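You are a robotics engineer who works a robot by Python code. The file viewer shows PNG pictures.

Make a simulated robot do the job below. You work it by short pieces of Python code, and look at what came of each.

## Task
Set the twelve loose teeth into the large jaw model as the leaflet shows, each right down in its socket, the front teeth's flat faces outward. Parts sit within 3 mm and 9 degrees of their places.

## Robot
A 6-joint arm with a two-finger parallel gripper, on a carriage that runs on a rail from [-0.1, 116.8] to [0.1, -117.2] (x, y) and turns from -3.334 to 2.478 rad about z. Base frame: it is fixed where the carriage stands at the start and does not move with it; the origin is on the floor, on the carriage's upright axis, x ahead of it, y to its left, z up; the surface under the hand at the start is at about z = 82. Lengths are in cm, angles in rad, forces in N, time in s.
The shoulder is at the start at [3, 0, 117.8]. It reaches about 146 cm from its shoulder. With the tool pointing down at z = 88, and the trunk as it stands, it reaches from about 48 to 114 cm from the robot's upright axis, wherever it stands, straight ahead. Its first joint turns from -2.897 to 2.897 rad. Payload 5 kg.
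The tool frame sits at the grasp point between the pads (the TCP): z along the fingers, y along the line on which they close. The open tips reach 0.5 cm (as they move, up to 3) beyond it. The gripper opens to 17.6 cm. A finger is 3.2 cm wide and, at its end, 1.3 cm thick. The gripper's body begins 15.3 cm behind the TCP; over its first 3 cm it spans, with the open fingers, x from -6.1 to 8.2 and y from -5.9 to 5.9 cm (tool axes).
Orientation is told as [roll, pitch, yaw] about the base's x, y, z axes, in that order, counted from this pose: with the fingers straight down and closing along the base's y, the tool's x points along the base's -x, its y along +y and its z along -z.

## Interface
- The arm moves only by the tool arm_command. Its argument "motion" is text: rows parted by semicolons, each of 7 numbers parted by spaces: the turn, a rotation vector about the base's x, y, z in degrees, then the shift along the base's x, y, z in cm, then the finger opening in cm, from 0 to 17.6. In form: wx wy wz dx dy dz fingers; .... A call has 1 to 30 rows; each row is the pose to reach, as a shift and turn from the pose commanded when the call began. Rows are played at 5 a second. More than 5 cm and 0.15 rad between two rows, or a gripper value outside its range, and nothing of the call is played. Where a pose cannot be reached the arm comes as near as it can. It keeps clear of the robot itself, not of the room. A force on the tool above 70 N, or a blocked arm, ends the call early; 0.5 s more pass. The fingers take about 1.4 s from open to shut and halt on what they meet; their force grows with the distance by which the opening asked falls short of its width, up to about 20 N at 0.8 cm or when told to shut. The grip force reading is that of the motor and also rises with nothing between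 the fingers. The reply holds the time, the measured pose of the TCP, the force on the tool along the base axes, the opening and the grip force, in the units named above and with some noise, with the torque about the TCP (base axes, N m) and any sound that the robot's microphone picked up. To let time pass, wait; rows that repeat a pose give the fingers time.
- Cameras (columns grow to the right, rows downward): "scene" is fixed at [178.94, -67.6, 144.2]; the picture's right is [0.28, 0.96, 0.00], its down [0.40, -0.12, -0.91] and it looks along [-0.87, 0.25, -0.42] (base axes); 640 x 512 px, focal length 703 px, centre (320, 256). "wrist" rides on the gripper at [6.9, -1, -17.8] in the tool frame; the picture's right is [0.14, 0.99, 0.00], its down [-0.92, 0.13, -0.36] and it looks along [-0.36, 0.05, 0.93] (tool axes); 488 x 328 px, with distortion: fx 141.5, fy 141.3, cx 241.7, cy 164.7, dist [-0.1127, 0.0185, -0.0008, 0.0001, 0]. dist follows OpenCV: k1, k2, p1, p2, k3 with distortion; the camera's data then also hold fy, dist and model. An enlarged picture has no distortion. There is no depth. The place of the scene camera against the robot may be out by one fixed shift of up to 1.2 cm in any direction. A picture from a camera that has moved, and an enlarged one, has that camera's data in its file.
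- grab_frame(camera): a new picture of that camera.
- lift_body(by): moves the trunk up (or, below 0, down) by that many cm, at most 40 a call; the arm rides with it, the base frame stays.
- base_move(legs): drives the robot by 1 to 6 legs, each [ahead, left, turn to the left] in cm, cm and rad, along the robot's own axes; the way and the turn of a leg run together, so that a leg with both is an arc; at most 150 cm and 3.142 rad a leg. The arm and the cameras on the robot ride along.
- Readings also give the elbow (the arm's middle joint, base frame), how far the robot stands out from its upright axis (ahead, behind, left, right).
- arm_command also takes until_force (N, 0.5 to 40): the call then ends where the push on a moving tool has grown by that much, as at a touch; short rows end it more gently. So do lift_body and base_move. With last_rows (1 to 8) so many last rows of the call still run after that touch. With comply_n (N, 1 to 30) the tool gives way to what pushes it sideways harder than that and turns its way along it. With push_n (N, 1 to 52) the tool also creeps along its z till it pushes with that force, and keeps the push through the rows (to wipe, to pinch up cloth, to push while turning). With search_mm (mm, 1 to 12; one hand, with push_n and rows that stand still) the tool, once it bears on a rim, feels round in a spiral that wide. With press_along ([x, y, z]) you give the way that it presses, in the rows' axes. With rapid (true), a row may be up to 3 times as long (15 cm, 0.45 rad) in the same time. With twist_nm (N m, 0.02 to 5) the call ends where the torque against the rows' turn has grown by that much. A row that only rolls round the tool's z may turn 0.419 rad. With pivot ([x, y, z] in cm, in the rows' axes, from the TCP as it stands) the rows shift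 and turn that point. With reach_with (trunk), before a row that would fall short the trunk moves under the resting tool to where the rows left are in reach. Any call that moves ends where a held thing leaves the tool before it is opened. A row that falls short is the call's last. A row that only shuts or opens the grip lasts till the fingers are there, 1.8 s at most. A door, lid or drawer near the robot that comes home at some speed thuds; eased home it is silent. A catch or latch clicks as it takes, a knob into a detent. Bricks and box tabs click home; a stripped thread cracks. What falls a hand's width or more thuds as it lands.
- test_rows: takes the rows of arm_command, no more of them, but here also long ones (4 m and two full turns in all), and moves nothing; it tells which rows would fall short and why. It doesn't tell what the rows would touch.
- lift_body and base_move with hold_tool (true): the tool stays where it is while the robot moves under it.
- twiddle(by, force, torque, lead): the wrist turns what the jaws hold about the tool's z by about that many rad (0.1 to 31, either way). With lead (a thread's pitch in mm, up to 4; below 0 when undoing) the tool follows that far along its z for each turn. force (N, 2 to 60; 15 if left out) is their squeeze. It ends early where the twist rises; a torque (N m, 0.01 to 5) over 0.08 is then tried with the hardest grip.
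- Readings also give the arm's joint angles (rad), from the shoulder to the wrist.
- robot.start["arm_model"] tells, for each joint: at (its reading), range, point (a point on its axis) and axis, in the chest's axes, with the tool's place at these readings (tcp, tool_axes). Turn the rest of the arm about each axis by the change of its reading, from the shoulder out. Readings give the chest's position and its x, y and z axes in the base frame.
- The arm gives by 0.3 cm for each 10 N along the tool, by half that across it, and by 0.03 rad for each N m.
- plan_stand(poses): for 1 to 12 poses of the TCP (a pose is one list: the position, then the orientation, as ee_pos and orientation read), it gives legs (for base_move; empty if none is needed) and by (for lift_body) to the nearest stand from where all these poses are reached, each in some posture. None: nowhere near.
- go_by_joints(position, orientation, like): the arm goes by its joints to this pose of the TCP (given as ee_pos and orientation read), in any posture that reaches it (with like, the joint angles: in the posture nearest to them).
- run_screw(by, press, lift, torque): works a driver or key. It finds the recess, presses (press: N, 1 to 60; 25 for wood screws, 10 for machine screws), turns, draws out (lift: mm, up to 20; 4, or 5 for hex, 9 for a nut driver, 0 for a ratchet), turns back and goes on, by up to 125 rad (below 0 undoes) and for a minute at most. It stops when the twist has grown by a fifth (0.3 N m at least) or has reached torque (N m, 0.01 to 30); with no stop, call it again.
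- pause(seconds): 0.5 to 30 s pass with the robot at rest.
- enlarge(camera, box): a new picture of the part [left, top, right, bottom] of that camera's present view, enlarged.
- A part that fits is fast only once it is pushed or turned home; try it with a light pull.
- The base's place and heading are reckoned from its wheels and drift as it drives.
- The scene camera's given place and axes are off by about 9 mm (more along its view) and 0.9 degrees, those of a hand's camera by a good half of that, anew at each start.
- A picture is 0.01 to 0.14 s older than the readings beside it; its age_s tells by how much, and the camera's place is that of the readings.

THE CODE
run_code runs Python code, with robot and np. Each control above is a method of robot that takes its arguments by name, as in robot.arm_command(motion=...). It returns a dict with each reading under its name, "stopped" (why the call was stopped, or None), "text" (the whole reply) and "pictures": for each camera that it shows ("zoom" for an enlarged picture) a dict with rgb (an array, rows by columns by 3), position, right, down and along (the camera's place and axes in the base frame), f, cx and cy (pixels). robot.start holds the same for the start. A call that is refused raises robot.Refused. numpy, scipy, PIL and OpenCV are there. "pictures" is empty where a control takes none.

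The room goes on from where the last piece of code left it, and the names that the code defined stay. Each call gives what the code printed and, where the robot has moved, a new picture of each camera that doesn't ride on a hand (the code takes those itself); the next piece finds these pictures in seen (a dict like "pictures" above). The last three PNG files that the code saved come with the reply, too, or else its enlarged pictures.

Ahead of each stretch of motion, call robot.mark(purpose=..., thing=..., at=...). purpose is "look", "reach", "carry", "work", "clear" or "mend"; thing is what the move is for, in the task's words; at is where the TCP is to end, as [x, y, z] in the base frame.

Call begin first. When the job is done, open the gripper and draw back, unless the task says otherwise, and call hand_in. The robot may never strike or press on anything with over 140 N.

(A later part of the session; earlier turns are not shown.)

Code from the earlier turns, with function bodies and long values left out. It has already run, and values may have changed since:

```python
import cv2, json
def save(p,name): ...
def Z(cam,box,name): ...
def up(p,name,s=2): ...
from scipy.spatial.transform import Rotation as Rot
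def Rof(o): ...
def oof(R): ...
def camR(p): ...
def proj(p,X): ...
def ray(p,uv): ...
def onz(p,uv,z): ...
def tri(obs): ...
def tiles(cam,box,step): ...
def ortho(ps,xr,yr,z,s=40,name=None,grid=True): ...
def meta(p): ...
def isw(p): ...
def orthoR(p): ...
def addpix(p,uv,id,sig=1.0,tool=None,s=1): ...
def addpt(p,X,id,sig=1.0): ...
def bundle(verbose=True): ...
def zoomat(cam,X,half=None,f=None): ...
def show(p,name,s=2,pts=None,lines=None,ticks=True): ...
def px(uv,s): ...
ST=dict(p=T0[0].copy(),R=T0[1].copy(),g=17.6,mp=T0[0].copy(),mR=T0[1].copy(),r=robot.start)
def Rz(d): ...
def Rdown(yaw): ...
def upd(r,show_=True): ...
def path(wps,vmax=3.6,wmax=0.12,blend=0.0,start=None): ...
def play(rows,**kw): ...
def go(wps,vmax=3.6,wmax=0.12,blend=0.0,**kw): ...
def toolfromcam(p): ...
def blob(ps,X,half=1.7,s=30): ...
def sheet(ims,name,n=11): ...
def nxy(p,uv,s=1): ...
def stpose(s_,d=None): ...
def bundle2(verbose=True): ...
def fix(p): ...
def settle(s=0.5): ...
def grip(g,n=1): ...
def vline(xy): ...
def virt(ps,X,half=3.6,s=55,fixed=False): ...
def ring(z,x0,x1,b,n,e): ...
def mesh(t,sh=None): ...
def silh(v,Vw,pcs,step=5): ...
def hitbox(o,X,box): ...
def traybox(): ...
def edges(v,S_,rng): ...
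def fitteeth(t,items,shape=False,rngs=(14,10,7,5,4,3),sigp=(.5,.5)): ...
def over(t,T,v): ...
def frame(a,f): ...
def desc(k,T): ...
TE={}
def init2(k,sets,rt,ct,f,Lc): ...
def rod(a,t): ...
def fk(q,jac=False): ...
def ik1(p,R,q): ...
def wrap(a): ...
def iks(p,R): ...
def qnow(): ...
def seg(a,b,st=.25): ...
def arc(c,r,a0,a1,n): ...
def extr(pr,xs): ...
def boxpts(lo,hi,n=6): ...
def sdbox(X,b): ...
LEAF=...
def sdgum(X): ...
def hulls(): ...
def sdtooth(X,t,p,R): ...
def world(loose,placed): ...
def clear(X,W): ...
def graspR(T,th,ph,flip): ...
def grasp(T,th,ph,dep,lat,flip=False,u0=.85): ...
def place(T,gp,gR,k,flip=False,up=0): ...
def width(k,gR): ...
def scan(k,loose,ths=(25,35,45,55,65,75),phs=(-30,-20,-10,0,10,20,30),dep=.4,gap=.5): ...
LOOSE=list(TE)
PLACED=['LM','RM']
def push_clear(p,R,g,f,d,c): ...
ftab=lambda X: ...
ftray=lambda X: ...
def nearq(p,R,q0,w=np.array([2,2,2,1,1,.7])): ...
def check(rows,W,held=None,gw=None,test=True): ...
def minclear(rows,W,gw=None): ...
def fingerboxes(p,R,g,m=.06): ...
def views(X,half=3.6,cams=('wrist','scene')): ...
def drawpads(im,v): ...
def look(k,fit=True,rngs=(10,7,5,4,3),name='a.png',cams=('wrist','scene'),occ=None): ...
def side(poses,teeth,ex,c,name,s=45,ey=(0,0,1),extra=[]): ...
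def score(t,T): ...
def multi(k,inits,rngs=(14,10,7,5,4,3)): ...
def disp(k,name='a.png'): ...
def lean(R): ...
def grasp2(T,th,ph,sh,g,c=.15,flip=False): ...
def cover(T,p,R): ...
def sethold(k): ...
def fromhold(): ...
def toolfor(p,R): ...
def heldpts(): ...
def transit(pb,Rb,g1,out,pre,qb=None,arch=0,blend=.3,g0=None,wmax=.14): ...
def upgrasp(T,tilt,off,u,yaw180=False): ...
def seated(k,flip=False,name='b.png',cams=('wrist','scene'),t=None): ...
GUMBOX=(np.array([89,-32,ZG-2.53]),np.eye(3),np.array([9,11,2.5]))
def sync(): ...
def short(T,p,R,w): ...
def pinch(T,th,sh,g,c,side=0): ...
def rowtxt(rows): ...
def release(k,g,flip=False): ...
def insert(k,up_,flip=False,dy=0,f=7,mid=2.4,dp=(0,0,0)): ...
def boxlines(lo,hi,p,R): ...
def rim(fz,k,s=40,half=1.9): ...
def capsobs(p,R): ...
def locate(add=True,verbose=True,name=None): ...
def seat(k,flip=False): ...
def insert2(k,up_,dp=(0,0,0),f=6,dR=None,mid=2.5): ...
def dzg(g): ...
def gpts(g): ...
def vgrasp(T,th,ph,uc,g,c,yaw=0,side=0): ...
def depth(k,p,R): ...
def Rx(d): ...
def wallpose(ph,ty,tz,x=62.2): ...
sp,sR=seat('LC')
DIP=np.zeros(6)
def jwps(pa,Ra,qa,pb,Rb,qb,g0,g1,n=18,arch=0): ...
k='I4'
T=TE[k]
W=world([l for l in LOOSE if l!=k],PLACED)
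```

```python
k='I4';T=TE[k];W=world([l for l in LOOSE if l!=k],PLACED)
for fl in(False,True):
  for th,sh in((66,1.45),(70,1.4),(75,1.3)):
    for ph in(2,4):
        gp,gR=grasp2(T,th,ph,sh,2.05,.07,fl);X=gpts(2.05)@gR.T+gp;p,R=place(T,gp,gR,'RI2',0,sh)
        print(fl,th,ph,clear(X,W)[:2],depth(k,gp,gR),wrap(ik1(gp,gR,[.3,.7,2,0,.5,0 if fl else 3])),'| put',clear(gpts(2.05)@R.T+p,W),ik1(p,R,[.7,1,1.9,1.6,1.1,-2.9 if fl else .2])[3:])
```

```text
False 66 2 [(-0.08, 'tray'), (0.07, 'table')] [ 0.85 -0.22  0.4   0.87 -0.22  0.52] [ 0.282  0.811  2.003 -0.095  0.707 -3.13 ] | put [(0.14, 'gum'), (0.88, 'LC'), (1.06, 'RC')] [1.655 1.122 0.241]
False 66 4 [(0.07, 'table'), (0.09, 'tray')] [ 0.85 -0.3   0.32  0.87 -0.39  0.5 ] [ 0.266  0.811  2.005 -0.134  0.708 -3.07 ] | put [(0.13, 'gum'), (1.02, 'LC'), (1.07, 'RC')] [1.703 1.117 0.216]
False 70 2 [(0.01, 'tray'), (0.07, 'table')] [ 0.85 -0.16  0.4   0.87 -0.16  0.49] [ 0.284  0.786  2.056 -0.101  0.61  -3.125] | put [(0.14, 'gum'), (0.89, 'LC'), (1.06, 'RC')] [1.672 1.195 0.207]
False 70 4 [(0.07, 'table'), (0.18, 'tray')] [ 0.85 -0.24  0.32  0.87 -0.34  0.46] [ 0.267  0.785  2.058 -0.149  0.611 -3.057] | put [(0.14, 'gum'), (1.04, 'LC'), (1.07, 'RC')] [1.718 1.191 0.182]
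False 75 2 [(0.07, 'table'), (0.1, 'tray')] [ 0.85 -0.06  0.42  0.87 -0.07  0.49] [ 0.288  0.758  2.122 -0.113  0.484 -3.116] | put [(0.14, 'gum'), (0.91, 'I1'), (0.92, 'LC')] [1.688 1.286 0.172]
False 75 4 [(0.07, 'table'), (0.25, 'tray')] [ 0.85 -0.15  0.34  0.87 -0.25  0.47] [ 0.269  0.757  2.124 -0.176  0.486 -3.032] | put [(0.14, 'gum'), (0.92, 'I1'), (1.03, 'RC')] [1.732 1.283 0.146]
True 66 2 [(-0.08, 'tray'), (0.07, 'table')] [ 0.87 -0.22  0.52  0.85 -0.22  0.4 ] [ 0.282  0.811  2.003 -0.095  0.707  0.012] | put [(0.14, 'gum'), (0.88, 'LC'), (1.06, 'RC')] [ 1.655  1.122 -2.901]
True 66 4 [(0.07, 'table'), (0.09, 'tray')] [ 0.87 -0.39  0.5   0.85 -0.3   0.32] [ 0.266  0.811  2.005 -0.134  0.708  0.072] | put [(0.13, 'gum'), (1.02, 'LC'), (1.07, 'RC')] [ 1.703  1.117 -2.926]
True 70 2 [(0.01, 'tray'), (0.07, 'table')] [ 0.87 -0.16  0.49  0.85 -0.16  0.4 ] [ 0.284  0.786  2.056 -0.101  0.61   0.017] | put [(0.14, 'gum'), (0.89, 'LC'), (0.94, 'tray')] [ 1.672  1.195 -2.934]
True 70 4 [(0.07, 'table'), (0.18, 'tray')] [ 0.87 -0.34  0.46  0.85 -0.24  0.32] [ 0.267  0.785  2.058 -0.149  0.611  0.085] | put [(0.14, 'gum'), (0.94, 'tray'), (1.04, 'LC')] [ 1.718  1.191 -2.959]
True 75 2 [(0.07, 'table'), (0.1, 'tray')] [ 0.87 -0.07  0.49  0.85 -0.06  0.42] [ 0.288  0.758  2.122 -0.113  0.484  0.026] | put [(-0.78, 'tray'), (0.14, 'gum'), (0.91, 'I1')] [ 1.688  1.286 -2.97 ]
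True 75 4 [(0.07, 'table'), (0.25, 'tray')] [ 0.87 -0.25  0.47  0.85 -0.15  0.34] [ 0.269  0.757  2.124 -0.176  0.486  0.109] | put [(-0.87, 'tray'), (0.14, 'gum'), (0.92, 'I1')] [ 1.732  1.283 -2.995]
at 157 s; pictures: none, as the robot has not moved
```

```python
W=world(LOOSE,PLACED)
def g4():
    gp,gR=grasp2(TE['I4'],70,3,1.45,2.1,.09,True);return gp+gR[:,1]*.1,gR
gp,gR=g4();X=gpts(2.2)@gR.T+gp;print(gR[:,1],clear(X,W))
sync();DIP[4]=-.35
rows=transit(gp-gR[:,2]*2.3,gR,2.1,[-.6,.8,4.2],[0,0,5],arch=2,wmax=.13);DIP[4]=0;check(rows,W)
print([round(float(sdbox(gpts(2.2)@R_.T+p_,LEAF).min()),1) for p_,R_,_ in rows])
```

```text
[ 0.203  0.978 -0.052] [(0.08, 'table'), (0.11, 'tray'), (0.16, 'I4')]
25 rows; clearance [('LC', (0.51, 0)), ('tray', (0.74, 24)), ('I4', (1.01, 24)), ('gum', (1.29, 0)), ('leaf', (1.48, 24)), ('LP1', (1.99, 0))] max dq 0.18 limit margin 0.35 end q [ 0.272  0.757  2.042 -0.116  0.653  0.044]
every row is in reach
[2.7, 3.3, 3.1, 2.7, 2.9, 3.8, 5.2, 6.5, 7.4, 7.7, 8.1, 8.3, 8.1, 7.8, 7.5, 7.3, 7.2, 7.0, 6.3, 5.7, 5.1, 4.4, 3.2, 2.0, 1.4]
at 157 s; pictures: scene
```

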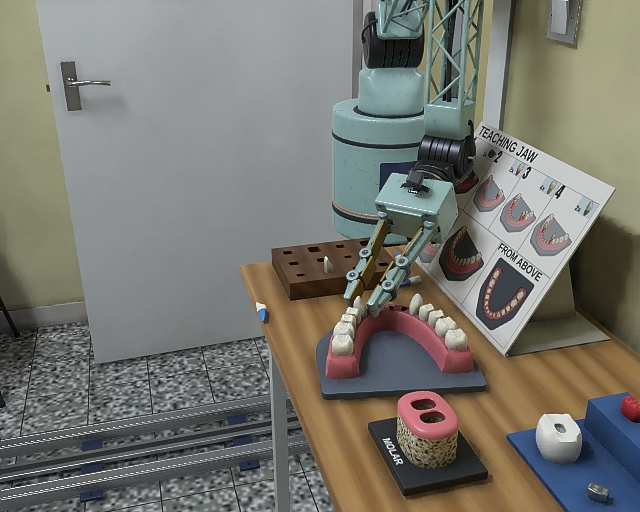

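```python
robot.mark(purpose='reach',thing='incisor beside the leaflet',at=list(gp))
play(rows);settle();locate();look('I4');V=mesh('I')[0]@T['R'].T+T['p'];print(V.min(0))
gp,gR=g4();X=gpts(2.2)@gR.T+gp;print(clear(X,W),depth('I4',gp,gR))
a=zoomat('scene',[85,-31,88],7);show(a,'b.png',1.5)
```

```text
t 162.4 stop None pos [58.17, -17.79, 87.59] err [ 0.105 -0.027  0.089] [ 0.111  0.258 -0.059] F [-0.7, -0.5, 0.3] g 2.05 0.2 q [0.272, 0.757, 0.0, 2.039, -0.113, 0.66, 0.042]
{"joints allow a turn about the tool's z of": [2.967, -2.967]}
t 162.9 stop None pos [58.18, -17.79, 87.6] err [ 0.115 -0.027  0.099] [0.007 0.047 0.073] F [-0.5, -0.1, 0.0] g 2.05 0.0 q [0.272, 0.756, 0.0, 2.04, -0.113, 0.656, 0.042]
{'mean force': [-0.2, -0.49, 0.08]}
located n 7 0 maxres 0.5 true [ 58.143 -17.783  87.563] true-cmd [ 0.079 -0.02   0.062] [0.105 0.061 0.092] true-cam [-0.015 -0.058  0.012] true-ee [-0.037  0.007 -0.037]
(np.float64(0.27239602813731756), 12)
I4 neck [ 56.839 -18.625  81.625] axis az 9.3 el 33.2 roll -24.8 face az 85.1 sd [3.235 7.956 1.827 0.066 0.339 0.087]
[ 54.395 -19.426  79.944]
[(-0.45, 'tray'), (0.08, 'table'), (0.3, 'I4')] [ 0.78 -0.97 -0.31  0.94 -0.85 -0.29]
at 163 s; pictures: scene, a.png, b.png
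```

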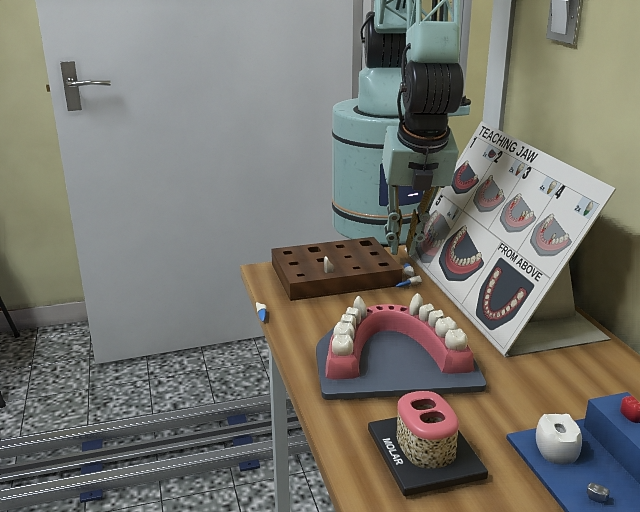

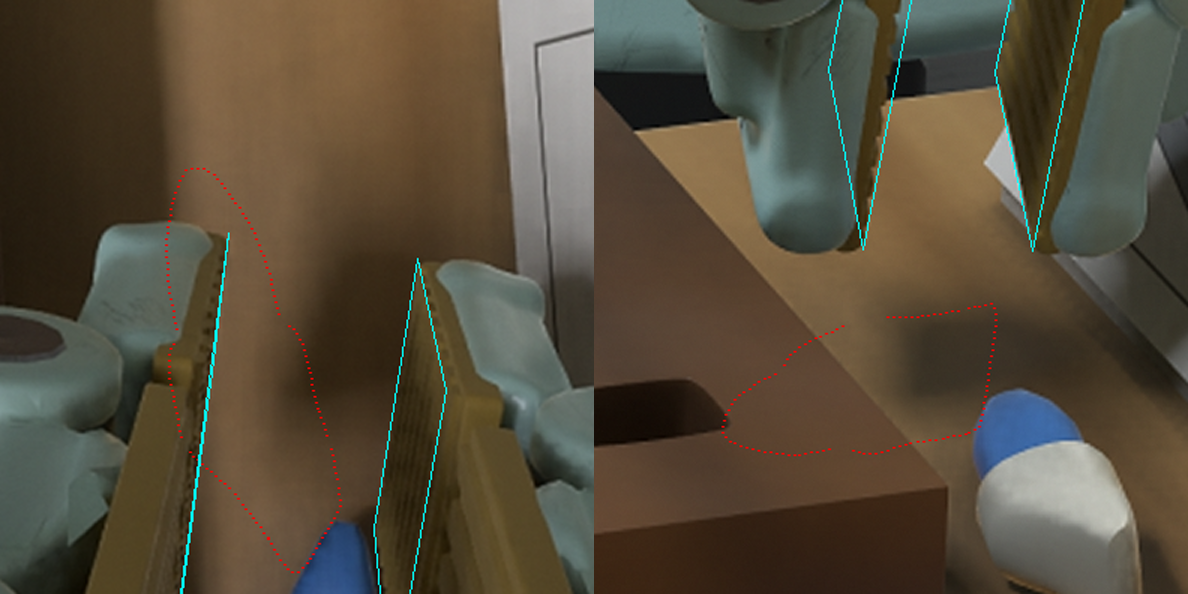

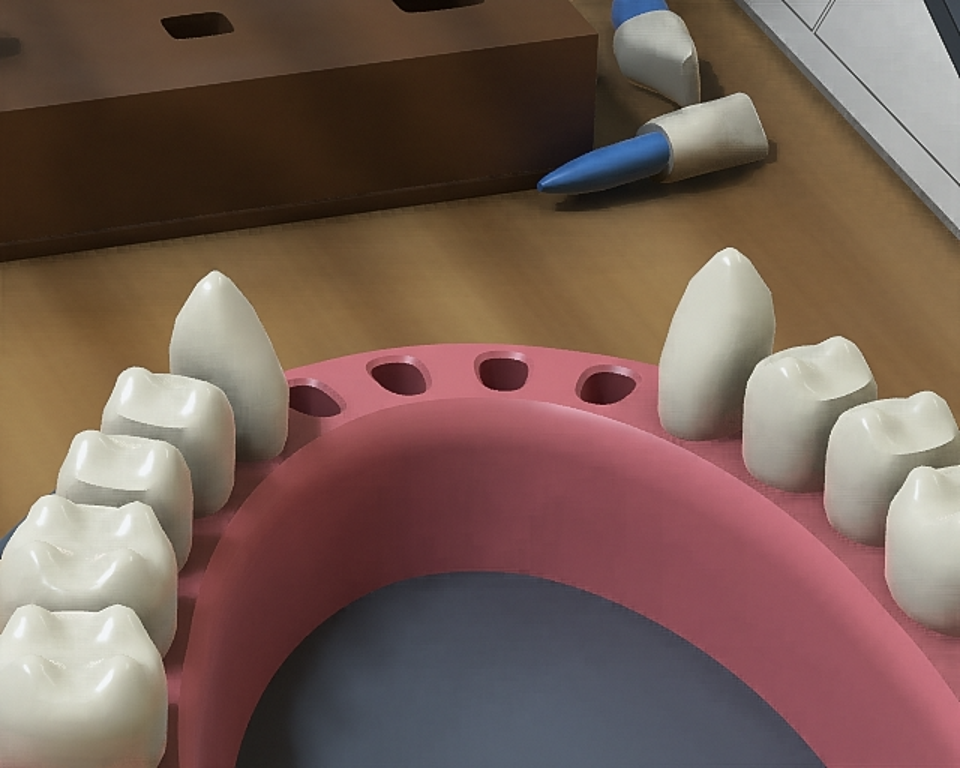

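```python
T=TE['I4'];T['views']=views([62.8,-17.9,82.6]);R4=frame([np.cos(np.radians(-11.6)),np.sin(np.radians(-11.6)),.04],[0,1,.15])
multi('I4',[([x,y,82.55],R4) for x in(62.2,62.7,63.2,63.7) for y in(-18.3,-17.9)]);disp('I4')
for k,n in(('I3','b.png'),('I2','c.png')): look(k,fit=False,name=n,cams=('scene',))
```

```text
scores [172.5, 171.5, 171.0, 13.5, -7.0, -22.5] (np.float64(0.04783370367096887), 184)
I4 neck [ 61.865 -18.013  82.513] axis az -13.1 el 2.2 roll 8.3 face az 77.2 sd [0.149 0.071 0.59  0.005 0.002 0.005]
I3 neck [ 67.442 -20.151  82.72 ] axis az 99.9 el 4.0 roll -41.3 face az -173.7 sd [0.067 0.156 0.472 0.005 0.009 0.005]
I2 neck [ 70.857 -48.968  82.722] axis az 171.5 el 4.0 roll -40.2 face az -101.8 sd [0.101 0.106 0.452 0.004 0.002 0.005]
at 163 s; pictures: a.png, b.png, c.png
```

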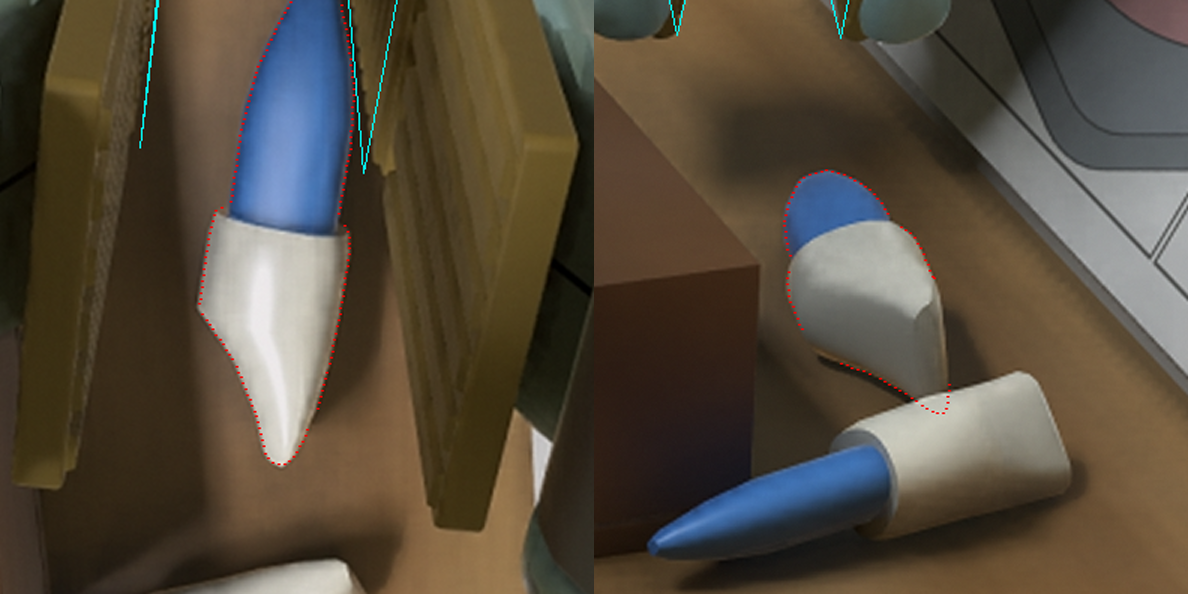

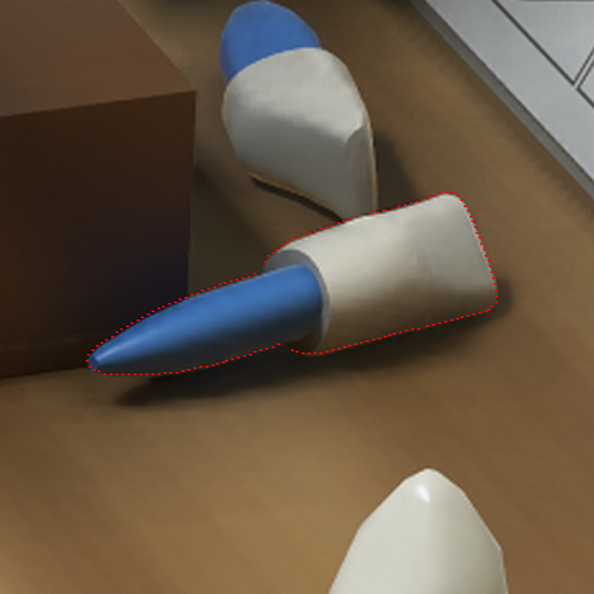

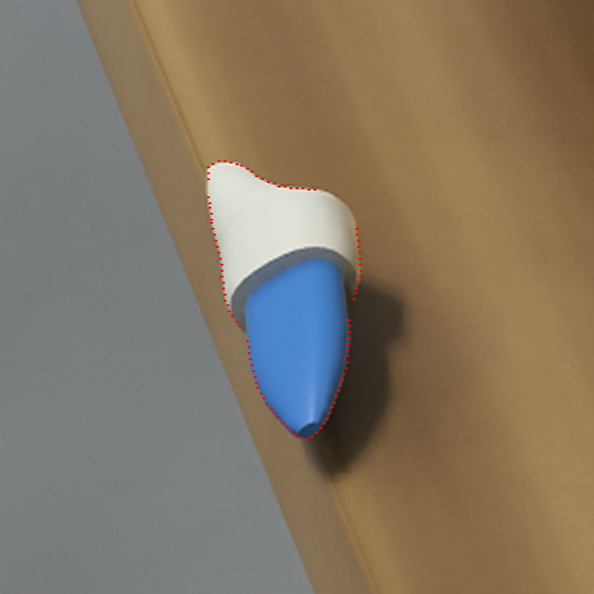

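```python
W=world([l for l in LOOSE if l!='I4'],PLACED);SC=[]
for c,ph,cw in((1.8,6,.3),(1.0,6,.25),(.55,6,.25),(.3,5,.22),(.08,3,.12)):
    p,R=grasp2(T,70,ph,1.45,2.2,c,True);p2=push_clear(p,R,2.2,ftray,R[:,1],cw);sh=(p2-p)@R[:,1];p=p+R[:,1]*max(0,sh);X=gpts(2.2)@R.T+p;SC.append((p,R,2.1))
    print(c,round(sh,2),clear(X,W),sdtooth(X,'I',T['p'],T['R']).min().round(2),depth('I4',p,R))
```

```text
1.8 -0.27 [(0.55, 'tray'), (1.23, 'leaf'), (1.8, 'table')] 0.78 [ 0.87 -2.03 -1.25  0.84 -1.98 -1.42]
1.0 -0.06 [(0.31, 'tray'), (0.91, 'leaf'), (1.0, 'table')] 0.38 [ 0.87 -1.28 -0.65  0.84 -1.22 -0.66]
0.55 0.08 [(0.25, 'tray'), (0.54, 'table'), (0.65, 'leaf')] 0.27 [ 0.79 -0.85 -0.23  0.93 -0.8  -0.24]
0.3 0.21 [(0.22, 'tray'), (0.28, 'table'), (0.48, 'leaf')] 0.06 [ 0.66 -0.6   0.2   1.05 -0.52  0.04]
0.08 0.65 [(0.05, 'table'), (0.07, 'leaf'), (0.12, 'tray')] -0.38 [ 0.22 -0.36  0.44  1.5  -0.23  0.34]
at 163 s; pictures: none, as the robot has not moved
```

```python
for th in(70,72):
  for ph in(2,3.5,5):
    for yw in(0,5,10):
        U=dict(p=T['p']+(T['R'][:,2]-Rz(yw)@T['R'][:,2])*.7,R=Rz(yw)@T['R']);p,R=grasp2(U,th,ph,1.45,2.15,.08,True);p2=push_clear(p,R,2.15,ftray,[0,1,0],.1);X=gpts(2.15)@R.T+p2
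        TE['Ix']=U;pp,RR=place(U,p,R,'RI2',0,1.4)
        print(th,ph,yw,'shift',(p2-p)[1].round(2),clear(X,W),depth('Ix',p,R),clear(gpts(2.1)@RR.T+pp,W)[1],ik1(pp,RR,[.7,1,1.9,1.6,1.1,-2.9])[5].round(3));del TE['Ix']
```

```text
70 2 0 shift 0.67 [(0.08, 'table'), (0.1, 'leaf'), (0.1, 'tray')] [ 0.87 -0.19  0.46  0.85 -0.18  0.38] (0.82, 'LC') -2.929
70 2 5 shift 0.53 [(0.08, 'table'), (0.1, 'tray'), (0.21, 'leaf')] [ 0.87 -0.19  0.46  0.85 -0.18  0.38] (0.82, 'LC') -2.929
70 2 10 shift 0.36 [(0.08, 'table'), (0.1, 'tray'), (0.28, 'leaf')] [ 0.87 -0.19  0.46  0.85 -0.18  0.38] (0.82, 'LC') -2.929
70 3.5 0 shift 0.26 [(0.08, 'table'), (0.1, 'tray'), (0.41, 'leaf')] [ 0.87 -0.37  0.44  0.85 -0.24  0.32] (0.89, 'tray') -2.947
70 3.5 5 shift 0.16 [(0.08, 'table'), (0.1, 'tray'), (0.49, 'leaf')] [ 0.87 -0.37  0.44  0.85 -0.24  0.32] (0.89, 'tray') -2.947
70 3.5 10 shift 0.09 [(0.08, 'table'), (0.1, 'tray'), (0.49, 'leaf')] [ 0.87 -0.37  0.44  0.85 -0.24  0.32] (0.89, 'tray') -2.947
70 5 0 shift 0.11 [(0.08, 'table'), (0.1, 'tray'), (0.49, 'leaf')] [ 0.88 -0.39  0.41  0.84 -0.31  0.25] (0.89, 'tray') -2.966
70 5 5 shift 0.06 [(0.08, 'table'), (0.1, 'tray'), (0.54, 'leaf')] [ 0.88 -0.39  0.41  0.84 -0.31  0.25] (0.89, 'tray') -2.966
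70 5 10 shift -0.01 [(0.08, 'table'), (0.1, 'tray'), (0.54, 'leaf')] [ 0.88 -0.39  0.41  0.84 -0.31  0.25] (0.89, 'tray') -2.966
72 2 0 shift 0.63 [(0.08, 'table'), (0.1, 'leaf'), (0.1, 'tray')] [ 0.87 -0.15  0.45  0.85 -0.14  0.4 ] (0.16, 'tray') -2.944
72 2 5 shift 0.49 [(0.08, 'table'), (0.1, 'tray'), (0.23, 'leaf')] [ 0.87 -0.15  0.45  0.85 -0.14  0.4 ] (0.16, 'tray') -2.944
72 2 10 shift 0.33 [(0.08, 'table'), (0.1, 'tray'), (0.3, 'leaf')] [ 0.87 -0.15  0.45  0.85 -0.14  0.4 ] (0.16, 'tray') -2.944
72 3.5 0 shift 0.24 [(0.08, 'table'), (0.1, 'tray'), (0.39, 'leaf')] [ 0.87 -0.32  0.43  0.85 -0.2   0.33] (0.16, 'tray') -2.963
72 3.5 5 shift 0.15 [(0.08, 'table'), (0.1, 'tray'), (0.49, 'leaf')] [ 0.87 -0.32  0.43  0.85 -0.2   0.33] (0.16, 'tray') -2.963
72 3.5 10 shift 0.08 [(0.08, 'table'), (0.1, 'tray'), (0.48, 'leaf')] [ 0.87 -0.32  0.43  0.85 -0.2   0.33] (0.16, 'tray') -2.963
72 5 0 shift 0.09 [(0.08, 'table'), (0.1, 'tray'), (0.47, 'leaf')] [ 0.88 -0.35  0.41  0.84 -0.27  0.27] (0.16, 'tray') -2.982
72 5 5 shift 0.05 [(0.08, 'table'), (0.1, 'tray'), (0.54, 'leaf')] [ 0.88 -0.35  0.41  0.84 -0.27  0.27] (0.16, 'tray') -2.982
72 5 10 shift -0.02 [(0.08, 'table'), (0.1, 'tray'), (0.54, 'leaf')] [ 0.88 -0.35  0.41  0.84 -0.27  0.27] (0.16, 'tray') -2.982
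at 163 s; pictures: none, as the robot has not moved
```

```python
yw=3;U=dict(p=T['p']+(T['R'][:,2]-Rz(yw)@T['R'][:,2])*.7,R=Rz(yw)@T['R']);SC=[]
for c,ph,s_ in((2.1,5,.05),(1.0,5,.05),(.55,5,.08),(.3,4.5,.17),(.08,3.7,.22)):
    p,R=grasp2(U,70,ph,1.45,2.15,c,True);p=p+[0,s_,0];X=gpts(2.15)@R.T+p;SC.append((p,R,2.1));print(c,clear(X,W),sdtooth(X,'I',T['p'],T['R']).min().round(2))
sync();robot.mark(purpose='reach',thing='incisor beside the leaflet',at=list(SC[-1][0]))
go(SC[:1],vmax=2.5);locate();sync()
r=go(SC[1:],vmax=.5,blend=.3,until_force=6);locate();look('I4');print(depth('I4',ST['tp'],ST['tR']),clear(gpts(2.15)@ST['tR'].T+ST['tp'],W))
```

```text
2.1 [(0.66, 'tray'), (1.41, 'leaf'), (2.0, 'I3')] 1.03
1.0 [(0.32, 'tray'), (0.94, 'leaf'), (1.0, 'table')] 0.44
0.55 [(0.23, 'tray'), (0.55, 'table'), (0.73, 'leaf')] 0.22
0.3 [(0.2, 'tray'), (0.3, 'table'), (0.56, 'leaf')] 0.05
0.08 [(0.08, 'table'), (0.14, 'tray'), (0.45, 'leaf')] 0.01
t 164.0 stop None pos [62.89, -17.79, 87.36] err [-0.029 -0.032 -0.026] [-0.162  0.146  0.195] F [0.5, -0.8, -0.6] g 2.05 0.0 q [0.234, 0.791, 0.0, 1.936, -0.155, 0.726, 0.091]
{"joints allow a turn about the tool's z of": [2.793, -2.967]}
located n 8 0 maxres 0.7 true [ 62.916 -17.735  87.387] true-cmd [-0.003  0.023  0.001] [-0.116  0.088  0.157] true-cam [-0.004  0.048 -0.018] true-ee [0.026 0.055 0.027]
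t 165.9 stop None pos [63.02, -17.92, 85.4] err [ 0.065 -0.079  0.069] [-0.086 -0.082 -0.08 ] F [1.0, 0.4, 0.4] g 2.05 0.0 q [0.246, 0.82, 0.0, 1.93, -0.127, 0.702, 0.054]
{"joints allow a turn about the tool's z of": [2.967, -2.967]}
located n 8 0 maxres 0.5 true [ 63.065 -17.892  85.318] true-cmd [ 0.11  -0.051 -0.014] [-0.041 -0.027 -0.054] true-cam [ 0.072 -0.023 -0.078] true-ee [ 0.045  0.028 -0.082]
(np.float64(0.3496200405421946), 178)
I4 neck [ 61.893 -17.779  82.518] axis az -15.0 el 2.2 roll 8.0 face az 75.3 sd [0.209 0.069 0.628 0.005 0.002 0.007]
[ 0.93 -0.36  0.09  0.86  0.05  0.28] [(0.07, 'table'), (0.09, 'tray'), (0.49, 'leaf')]
at 166 s; pictures: scene, a.png
```

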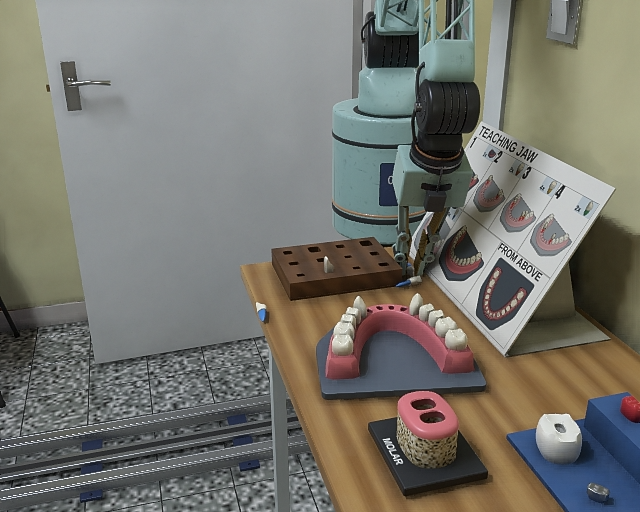

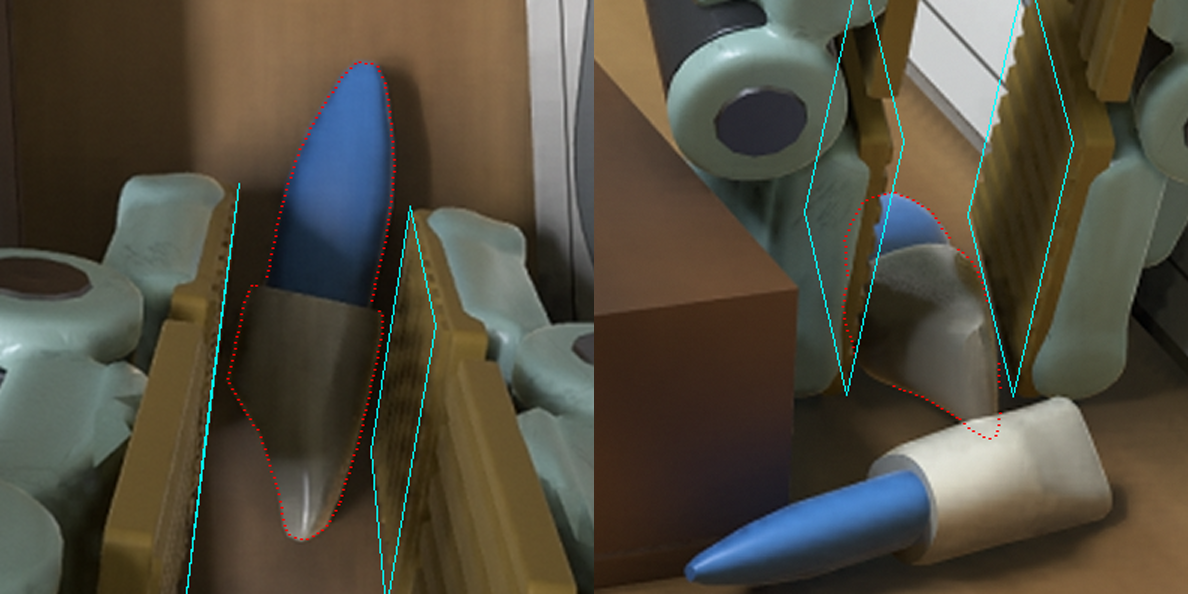

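```python
U=dict(p=T['p'],R=Rz(1)@T['R']);p,R=grasp2(U,70,3.5,1.5,2.0,.06,True);p=p+[0,.06,0];print(clear(gpts(2.05)@R.T+p,W),p-ST['tp'])
sync();r=go([(p,R,2.1)],vmax=.5,wmax=.05,until_force=6);grip(0);locate();look('I4');sethold('I4');print(depth('I4',ST['tp'],ST['tR']))
sp,sR=seat('RI2');p,R=toolfor(sp+[0,0,1.4],sR);print(lean(R),clear(gpts(2.05)@R.T+p,W),ik1(p,R,[.7,1,1.9,1.6,1.1,-2.9]))
```

```text
[(0.06, 'table'), (0.13, 'tray'), (0.41, 'leaf')] [-0.129  0.086 -0.022]
t 166.9 stop None pos [62.83, -17.78, 85.37] err [-0.106  0.026  0.074] [-0.134 -0.098  0.014] F [0.5, 0.3, -0.1] g 2.05 0.1 q [0.255, 0.819, 0.0, 1.934, -0.098, 0.698, 0.084]
{"joints allow a turn about the tool's z of": [2.793, -2.967]}
t 167.4 stop None pos [62.82, -17.8, 85.36] err [-0.116  0.006  0.064] [-0.134 -0.098  0.014] F [0.7, -0.4, 0.1] g 1.76 19.1 q [0.255, 0.819, 0.0, 1.934, -0.098, 0.698, 0.084]
{'mean force': [-0.1, -0.1, -0.03], "joints allow a turn about the tool's z of": [2.793, -2.967]}
located n 8 0 maxres 0.8 true [ 62.833 -17.736  85.372] true-cmd [-0.103  0.07   0.076] [-0.074 -0.131  0.103] true-cam [-0.019  0.004 -0.105] true-ee [0.013 0.064 0.012]
(np.float64(0.4618938169533915), 153)
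I4 neck [ 61.878 -17.619  82.552] axis az -17.0 el 2.1 roll 6.4 face az 73.3 sd [0.181 0.072 0.691 0.006 0.003 0.006]
in hand: neck [0.053 0.057 2.978] axis [-0.941 -0.054 -0.334] face [ 0.007  0.984 -0.178] cover (np.float64(0.3), np.float64(1.75)) short 1.65
[ 0.91 -0.2   0.11  0.85  0.13  0.36]
218 [(-0.09, 'gum'), (0.55, 'tray'), (0.75, 'LC')] [ 0.74   1.063  1.889  1.675  1.203 -2.998]
at 167 s; pictures: scene, a.png
```

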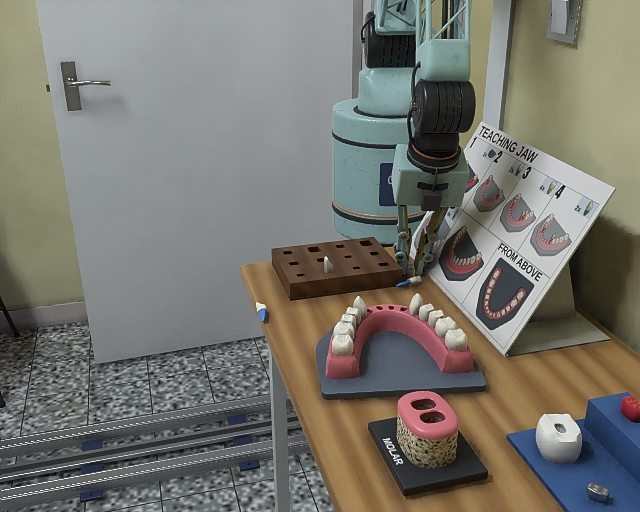

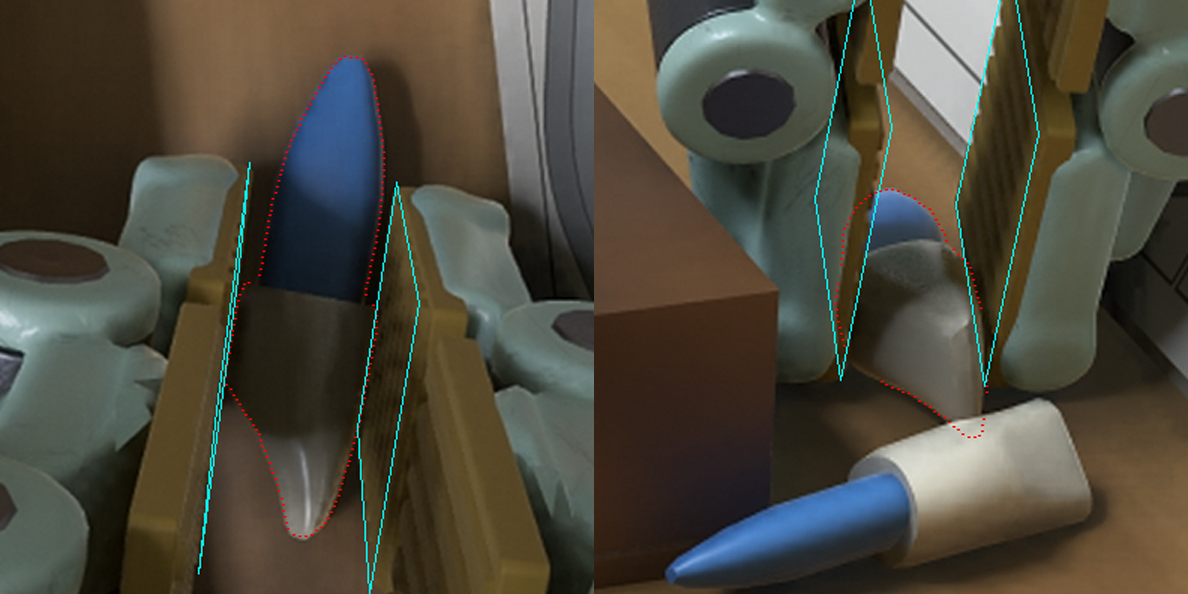

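```python
LOOSE.remove('I4');W=world(LOOSE,PLACED)
def tweak(R,sR,yaw,spin):
    """tooth orientation turned a little so that the last joint keeps off its end"""
    h=R[:,2]*[1,1,0];h/=np.linalg.norm(h);return Rot.from_rotvec(h*np.radians(spin)).as_matrix()@Rz(yaw)@sR
tR=tweak(R,sR,2.5,1.5);p,R=toolfor(sp+[0,0,3.7],tR);qb=ik1(p,R,[.7,1,1.9,1.6,1.1,-2.9]);print(qb,ik1(*toolfor(sp+[0,0,1.5],tR),qb))
rows=transit(p,R,0,[0,0,7],[0,0,2],qb=qb,arch=3,wmax=.11);check(rows,W,heldpts(),1.8)
```

```text
[ 0.744  1.038  1.858  1.599  1.213 -2.91 ] [ 0.744  1.07   1.846  1.607  1.214 -2.932]
26 rows; clearance [('tray', (0.59, 0)), ('h-gum', (0.8, 25)), ('h-RC', (0.9, 25)), ('leaf', (1.1, 0)), ('table', (1.22, 0)), ('LC', (1.42, 25))] max dq 0.15 limit margin 0.09 end q [ 0.744  1.038  1.858  1.599  1.213 -2.91 ]
every row is in reach
at 167 s; pictures: scene
```

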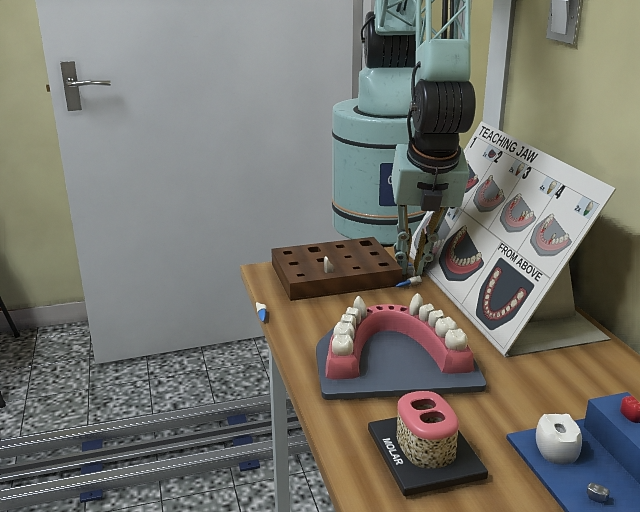

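```python
tR=tweak(R,sR,1.5,1.0);p,R=toolfor(sp+[0,0,3.8],tR)
rows=transit(p,R,0,[0,0,7],[0,0,2],qb=qb,arch=3,wmax=.11)
robot.mark(purpose='carry',thing='incisor',at=list(toolfor(sp+[0,0,1.5],tR)[0]))
play(rows);settle();locate(name='b.png');fromhold();look('I4');sethold('I4');print(T['p']-sp)
```

```text
t 173.1 stop None pos [81.17, -29.49, 91.48] err [-0.058  0.172  0.031] [ 0.061 -0.065  0.056] F [-0.2, 0.0, 1.0] g 1.76 19.7 q [0.744, 1.03, 0.0, 1.881, 1.627, 1.208, -2.936]
{"joints allow a turn about the tool's z of": [5.934, 0.0]}
t 173.6 stop None pos [81.19, -29.48, 91.49] err [-0.038  0.182  0.041] [-0.008  0.029 -0.119] F [0.0, -0.2, 0.0] g 1.76 19.6 q [0.742, 1.03, 0.0, 1.881, 1.625, 1.206, -2.934]
{'mean force': [0.06, 0.16, 0.19]}
located n 0 4 maxres 0.7 true [ 81.054 -29.619  91.503] true-cmd [-0.174  0.043  0.054] [ 0.07   0.052 -0.028] true-cam [ 0.022 -0.169 -0.022] true-ee [-0.136 -0.139  0.013]
(np.float64(0.45603577560965963), 229)
I4 neck [ 83.155 -27.829  90.445] axis az -46.9 el 88.4 roll 96.1 face az 139.3 sd [0.101 0.091 0.638 0.003 0.003 0.004]
in hand: neck [0.073 0.05  2.955] axis [-0.941 -0.062 -0.333] face [-0.005  0.985 -0.17 ] cover (np.float64(0.25), np.float64(1.75)) short 1.65
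[-0.191  0.019  3.845]
at 174 s; pictures: scene, a.png
```

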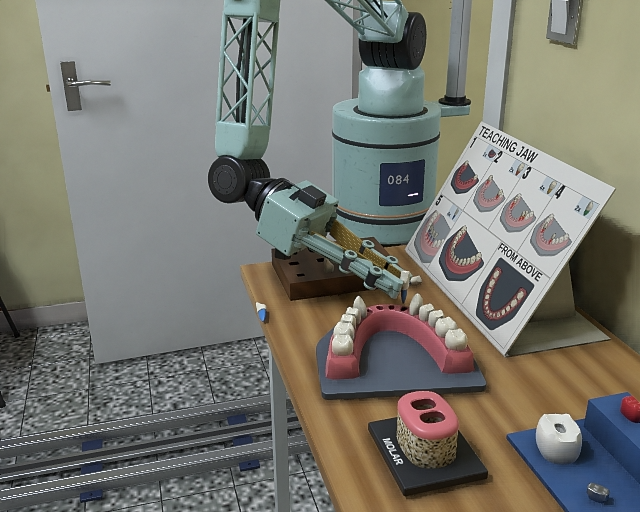

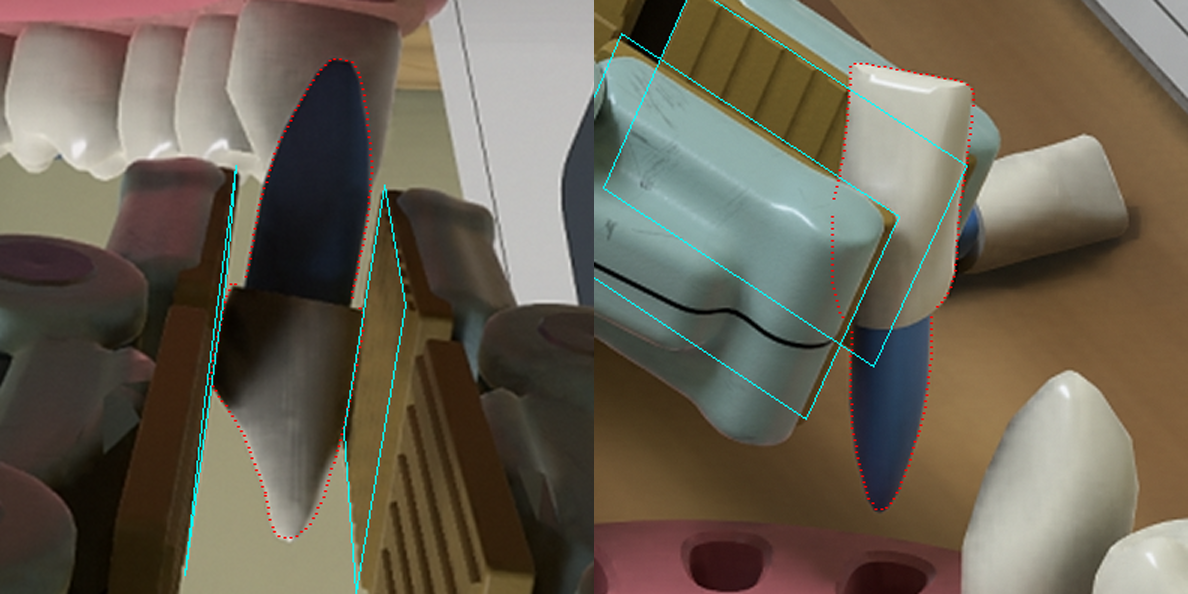

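```python
ims=[]
for k in('RC','RP1','LC'):
    p_,R_=seat(k);v=views(p_+[0,0,1.3],2.6,('wrist',))[0];U=dict(p=p_,R=R_);ims.append(cv2.resize(over(k[1],U,v),None,fx=1.5,fy=1.5,interpolation=cv2.INTER_CUBIC))
sheet(ims,'a.png',3)
for up_ in(1.3,1.5,1.7):
    p,R=toolfor(sp+[0,0,up_],T['R']);print(up_,clear(gpts(1.8)@R.T+p,W),clear(gpts(2.3)@R.T+p,W))
```

```text
1.3 [(-0.15, 'gum'), (0.48, 'tray'), (0.77, 'LC')] [(-0.17, 'gum'), (0.48, 'tray'), (0.52, 'LC')]
1.5 [(0.05, 'gum'), (0.68, 'tray'), (0.77, 'LC')] [(0.03, 'gum'), (0.52, 'LC'), (0.68, 'tray')]
1.7 [(0.23, 'gum'), (0.76, 'LC'), (0.88, 'tray')] [(0.23, 'gum'), (0.52, 'LC'), (0.88, 'tray')]
at 174 s; pictures: a.png
```

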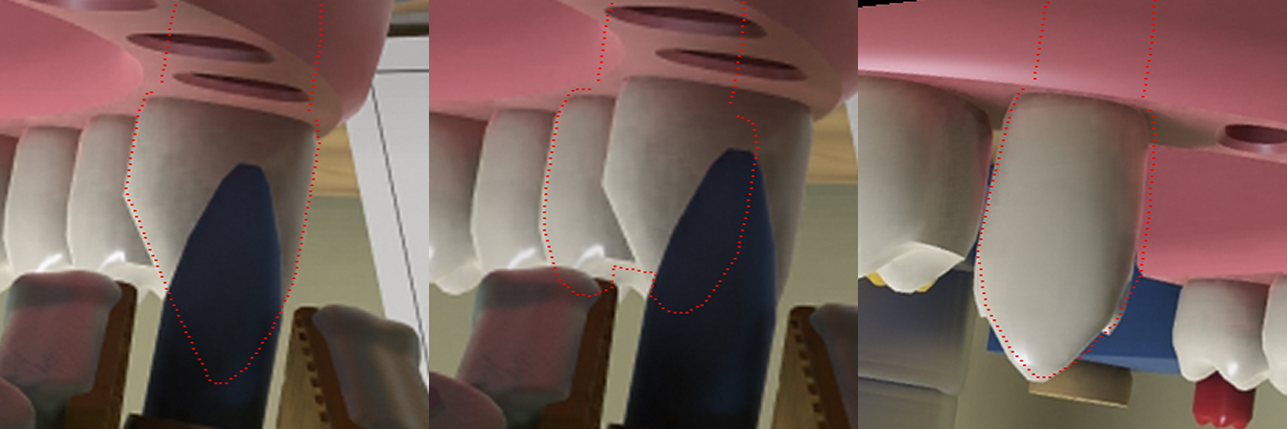

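```python
r=insert2('RI2',1.55,(-.05,-.02,0),4,mid=2.8);look('I4',occ=[GUMBOX],rngs=(7,5,4,3));print(T['p']-sp,T['p']-T['R'][:,2]*1.55-sp)
```

```text
t 175.2 stop None pos [81.3, -29.65, 89.13] err [ 0.105  0.008 -0.079] [ 0.045 -0.143  0.081] F [1.2, 0.2, -0.3] g 1.76 19.6 q [0.742, 1.065, 0.0, 1.864, 1.634, 1.21, -2.955]
{"joints allow a turn about the tool's z of": [5.934, 0.0]}
located n 0 4 maxres 0.6 true [ 81.169 -29.694  89.158] true-cmd [-0.026 -0.036 -0.051] [ 0.082 -0.099  0.078] true-cam [-0.003 -0.182  0.051] true-ee [-0.131 -0.044  0.028]
neck - seat [-0.076 -0.052  1.505]
(np.float64(0.48300056009490133), 160)
I4 neck [ 83.277 -27.894  88.109] axis az -75.9 el 88.3 roll 124.5 face az 138.5 sd [0.174 0.129 0.705 0.005 0.004 0.005]
[-0.069 -0.046  1.509] [-0.08  0.   -0.04]
at 175 s; pictures: scene, a.png
```

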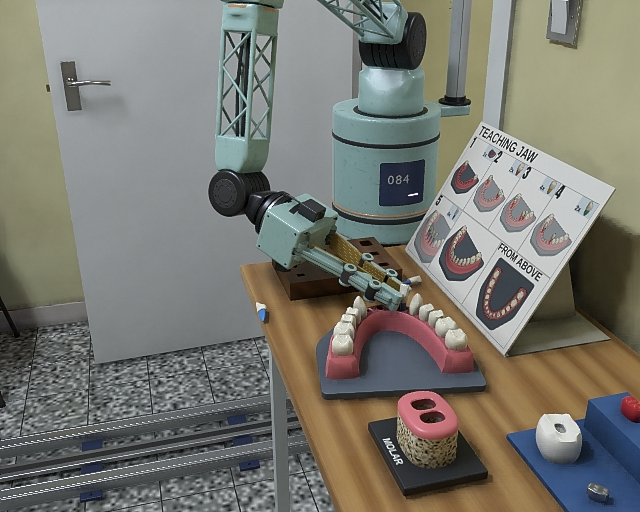

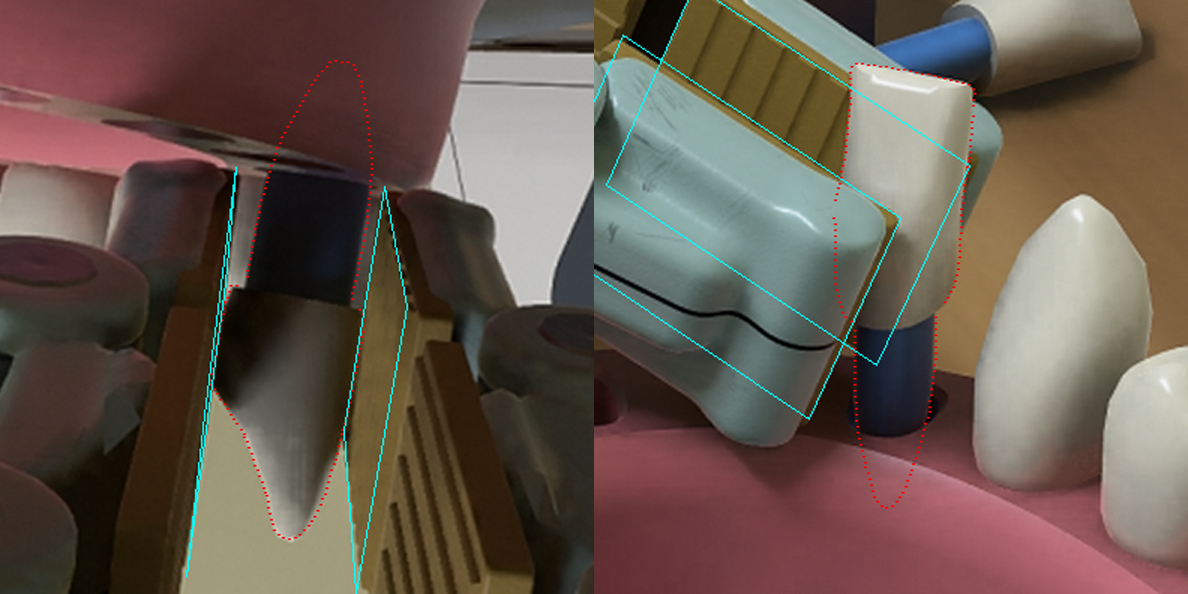

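```python
release('RI2',2.35)
k='I2';T=TE[k];W=world([l for l in LOOSE if l!=k],PLACED)
for th,sh in((42,1.25),(46,1.3),(50,1.35),(53,1.35)):
  for ph in(-5,0,6,12):
    gp,gR=grasp2(T,th,ph,sh,2.8,.12);p,R=place(T,gp,gR,'RI1',0,sh)
    print(th,ph,clear(gpts(2.9)@gR.T+gp,W)[1],depth(k,gp,gR),ik1(gp,gR,[.8,.85,2.1,2.3,.5,-2.9])[3:],'|',lean(R),clear(gpts(2.2)@R.T+p,W)[1:],ik1(p,R,[.55,1.2,1,.5,1.6,.55])[4].round(2))
```

```text
t 176.0 stop None pos [81.29, -29.64, 89.13] err [ 0.095  0.018 -0.079] [-0.119  0.016 -0.091] F [-0.1, 0.9, -0.2] g 2.37 0.0 q [0.742, 1.065, 0.0, 1.866, 1.634, 1.208, -2.955]
{'mean force': [0.17, 0.35, 0.06], "joints allow a turn about the tool's z of": [5.934, 0.0]}
located n 0 4 maxres 0.2 true [ 81.209 -29.668  89.15 ] true-cmd [ 0.015 -0.01  -0.059] [-0.1   -0.015 -0.036] true-cam [ 0.016 -0.116  0.002] true-ee [-0.081 -0.028  0.02 ]
RI2 offset [0.029 0.017 0.027] turn [ 0.696  0.671 -3.209] sd [0.577 0.315 1.656 0.011 0.01  0.005] (np.float64(0.5336414590280396), 108)
42 -5 (0.86, 'tray') [ 0.78 -0.17  0.64  0.95  0.91  0.91] [ 2.543  0.705 -3.202] | 293 [(0.32, 'RI2'), (0.63, 'LC')] 1.59
42 0 (1.06, 'tray') [ 0.79 -0.1   0.8   0.96  0.9   1.09] [ 2.404  0.689 -3.041] | 288 [(0.24, 'RI2'), (0.93, 'LC')] 1.53
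42 6 (1.38, 'tray') [ 0.81 -0.3   0.6   0.95  0.92  0.92] [ 2.232  0.684 -2.838] | 282 [(0.54, 'RI2'), (0.95, 'LC')] 1.46
42 12 (1.93, 'tray') [ 0.82 -0.4   0.48  0.89 -0.51  0.92] [ 2.068  0.7   -2.641] | 276 [(0.85, 'RI2'), (1.04, 'LC')] 1.39
46 -5 (0.87, 'tray') [ 0.78 -0.17  0.6   0.95  0.84  0.84] [ 2.532  0.594 -3.162] | 293 [(0.39, 'RI2'), (0.48, 'LC')] 1.68
46 0 (1.1, 'tray') [ 0.79 -0.09  0.78  0.96  0.83  1.03] [ 2.362  0.583 -2.974] | 288 [(0.31, 'RI2'), (0.73, 'LC')] 1.61
46 6 (1.51, 'tray') [ 0.81 -0.3   0.56  0.95  0.85  0.85] [ 2.155  0.588 -2.741] | 282 [(0.61, 'RI2'), (0.75, 'LC')] 1.54
46 12 (2.08, 'tray') [ 0.82 -0.41  0.43  0.89 -0.52  0.85] [ 1.965  0.617 -2.521] | 276 [(0.91, 'RI2'), (0.93, 'LC')] 1.46
50 -5 (0.92, 'tray') [ 0.78 -0.15  0.58  0.95  0.78  0.78] [ 2.508  0.483 -3.111] | 293 [(0.41, 'LC'), (0.45, 'RI2')] 1.76
50 0 (1.19, 'tray') [ 0.79 -0.06  0.77  0.96  0.77  0.98] [ 2.294  0.479 -2.884] | 288 [(0.38, 'RI2'), (0.47, 'LC')] 1.69
50 6 (1.66, 'tray') [ 0.81 -0.29  0.54  0.95  0.8   0.8 ] [ 2.043  0.498 -2.61 ] | 282 [(0.57, 'LC'), (0.67, 'RI2')] 1.61
50 12 (2.24, 'tray') [ 0.82 -0.41  0.4   0.93  0.7   0.7 ] [ 1.828  0.544 -2.369] | 276 [(0.83, 'LC'), (0.97, 'RI2')] 1.53
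53 -5 (1.0, 'tray') [ 0.78 -0.14  0.55  0.96  0.62  0.73] [ 2.474  0.401 -3.06 ] | 293 [(0.35, 'LC'), (0.5, 'RI2')] 1.83
53 0 (1.26, 'tray') [ 0.79 -0.05  0.75  0.96  0.71  0.94] [ 2.216  0.404 -2.79 ] | 288 [(0.27, 'LC'), (0.43, 'RI2')] 1.75
53 6 (1.77, 'tray') [ 0.81 -0.28  0.51  0.95  0.62  0.74] [ 1.927  0.437 -2.481] | 282 [(0.45, 'LC'), (0.72, 'RI2')] 1.67
53 12 (2.35, 'tray') [ 0.82 -0.41  0.37  0.93  0.65  0.65] [ 1.7    0.499 -2.232] | 276 [(0.77, 'LC'), (1.01, 'RI2')] 1.59
at 176 s; pictures: scene, b.png
```

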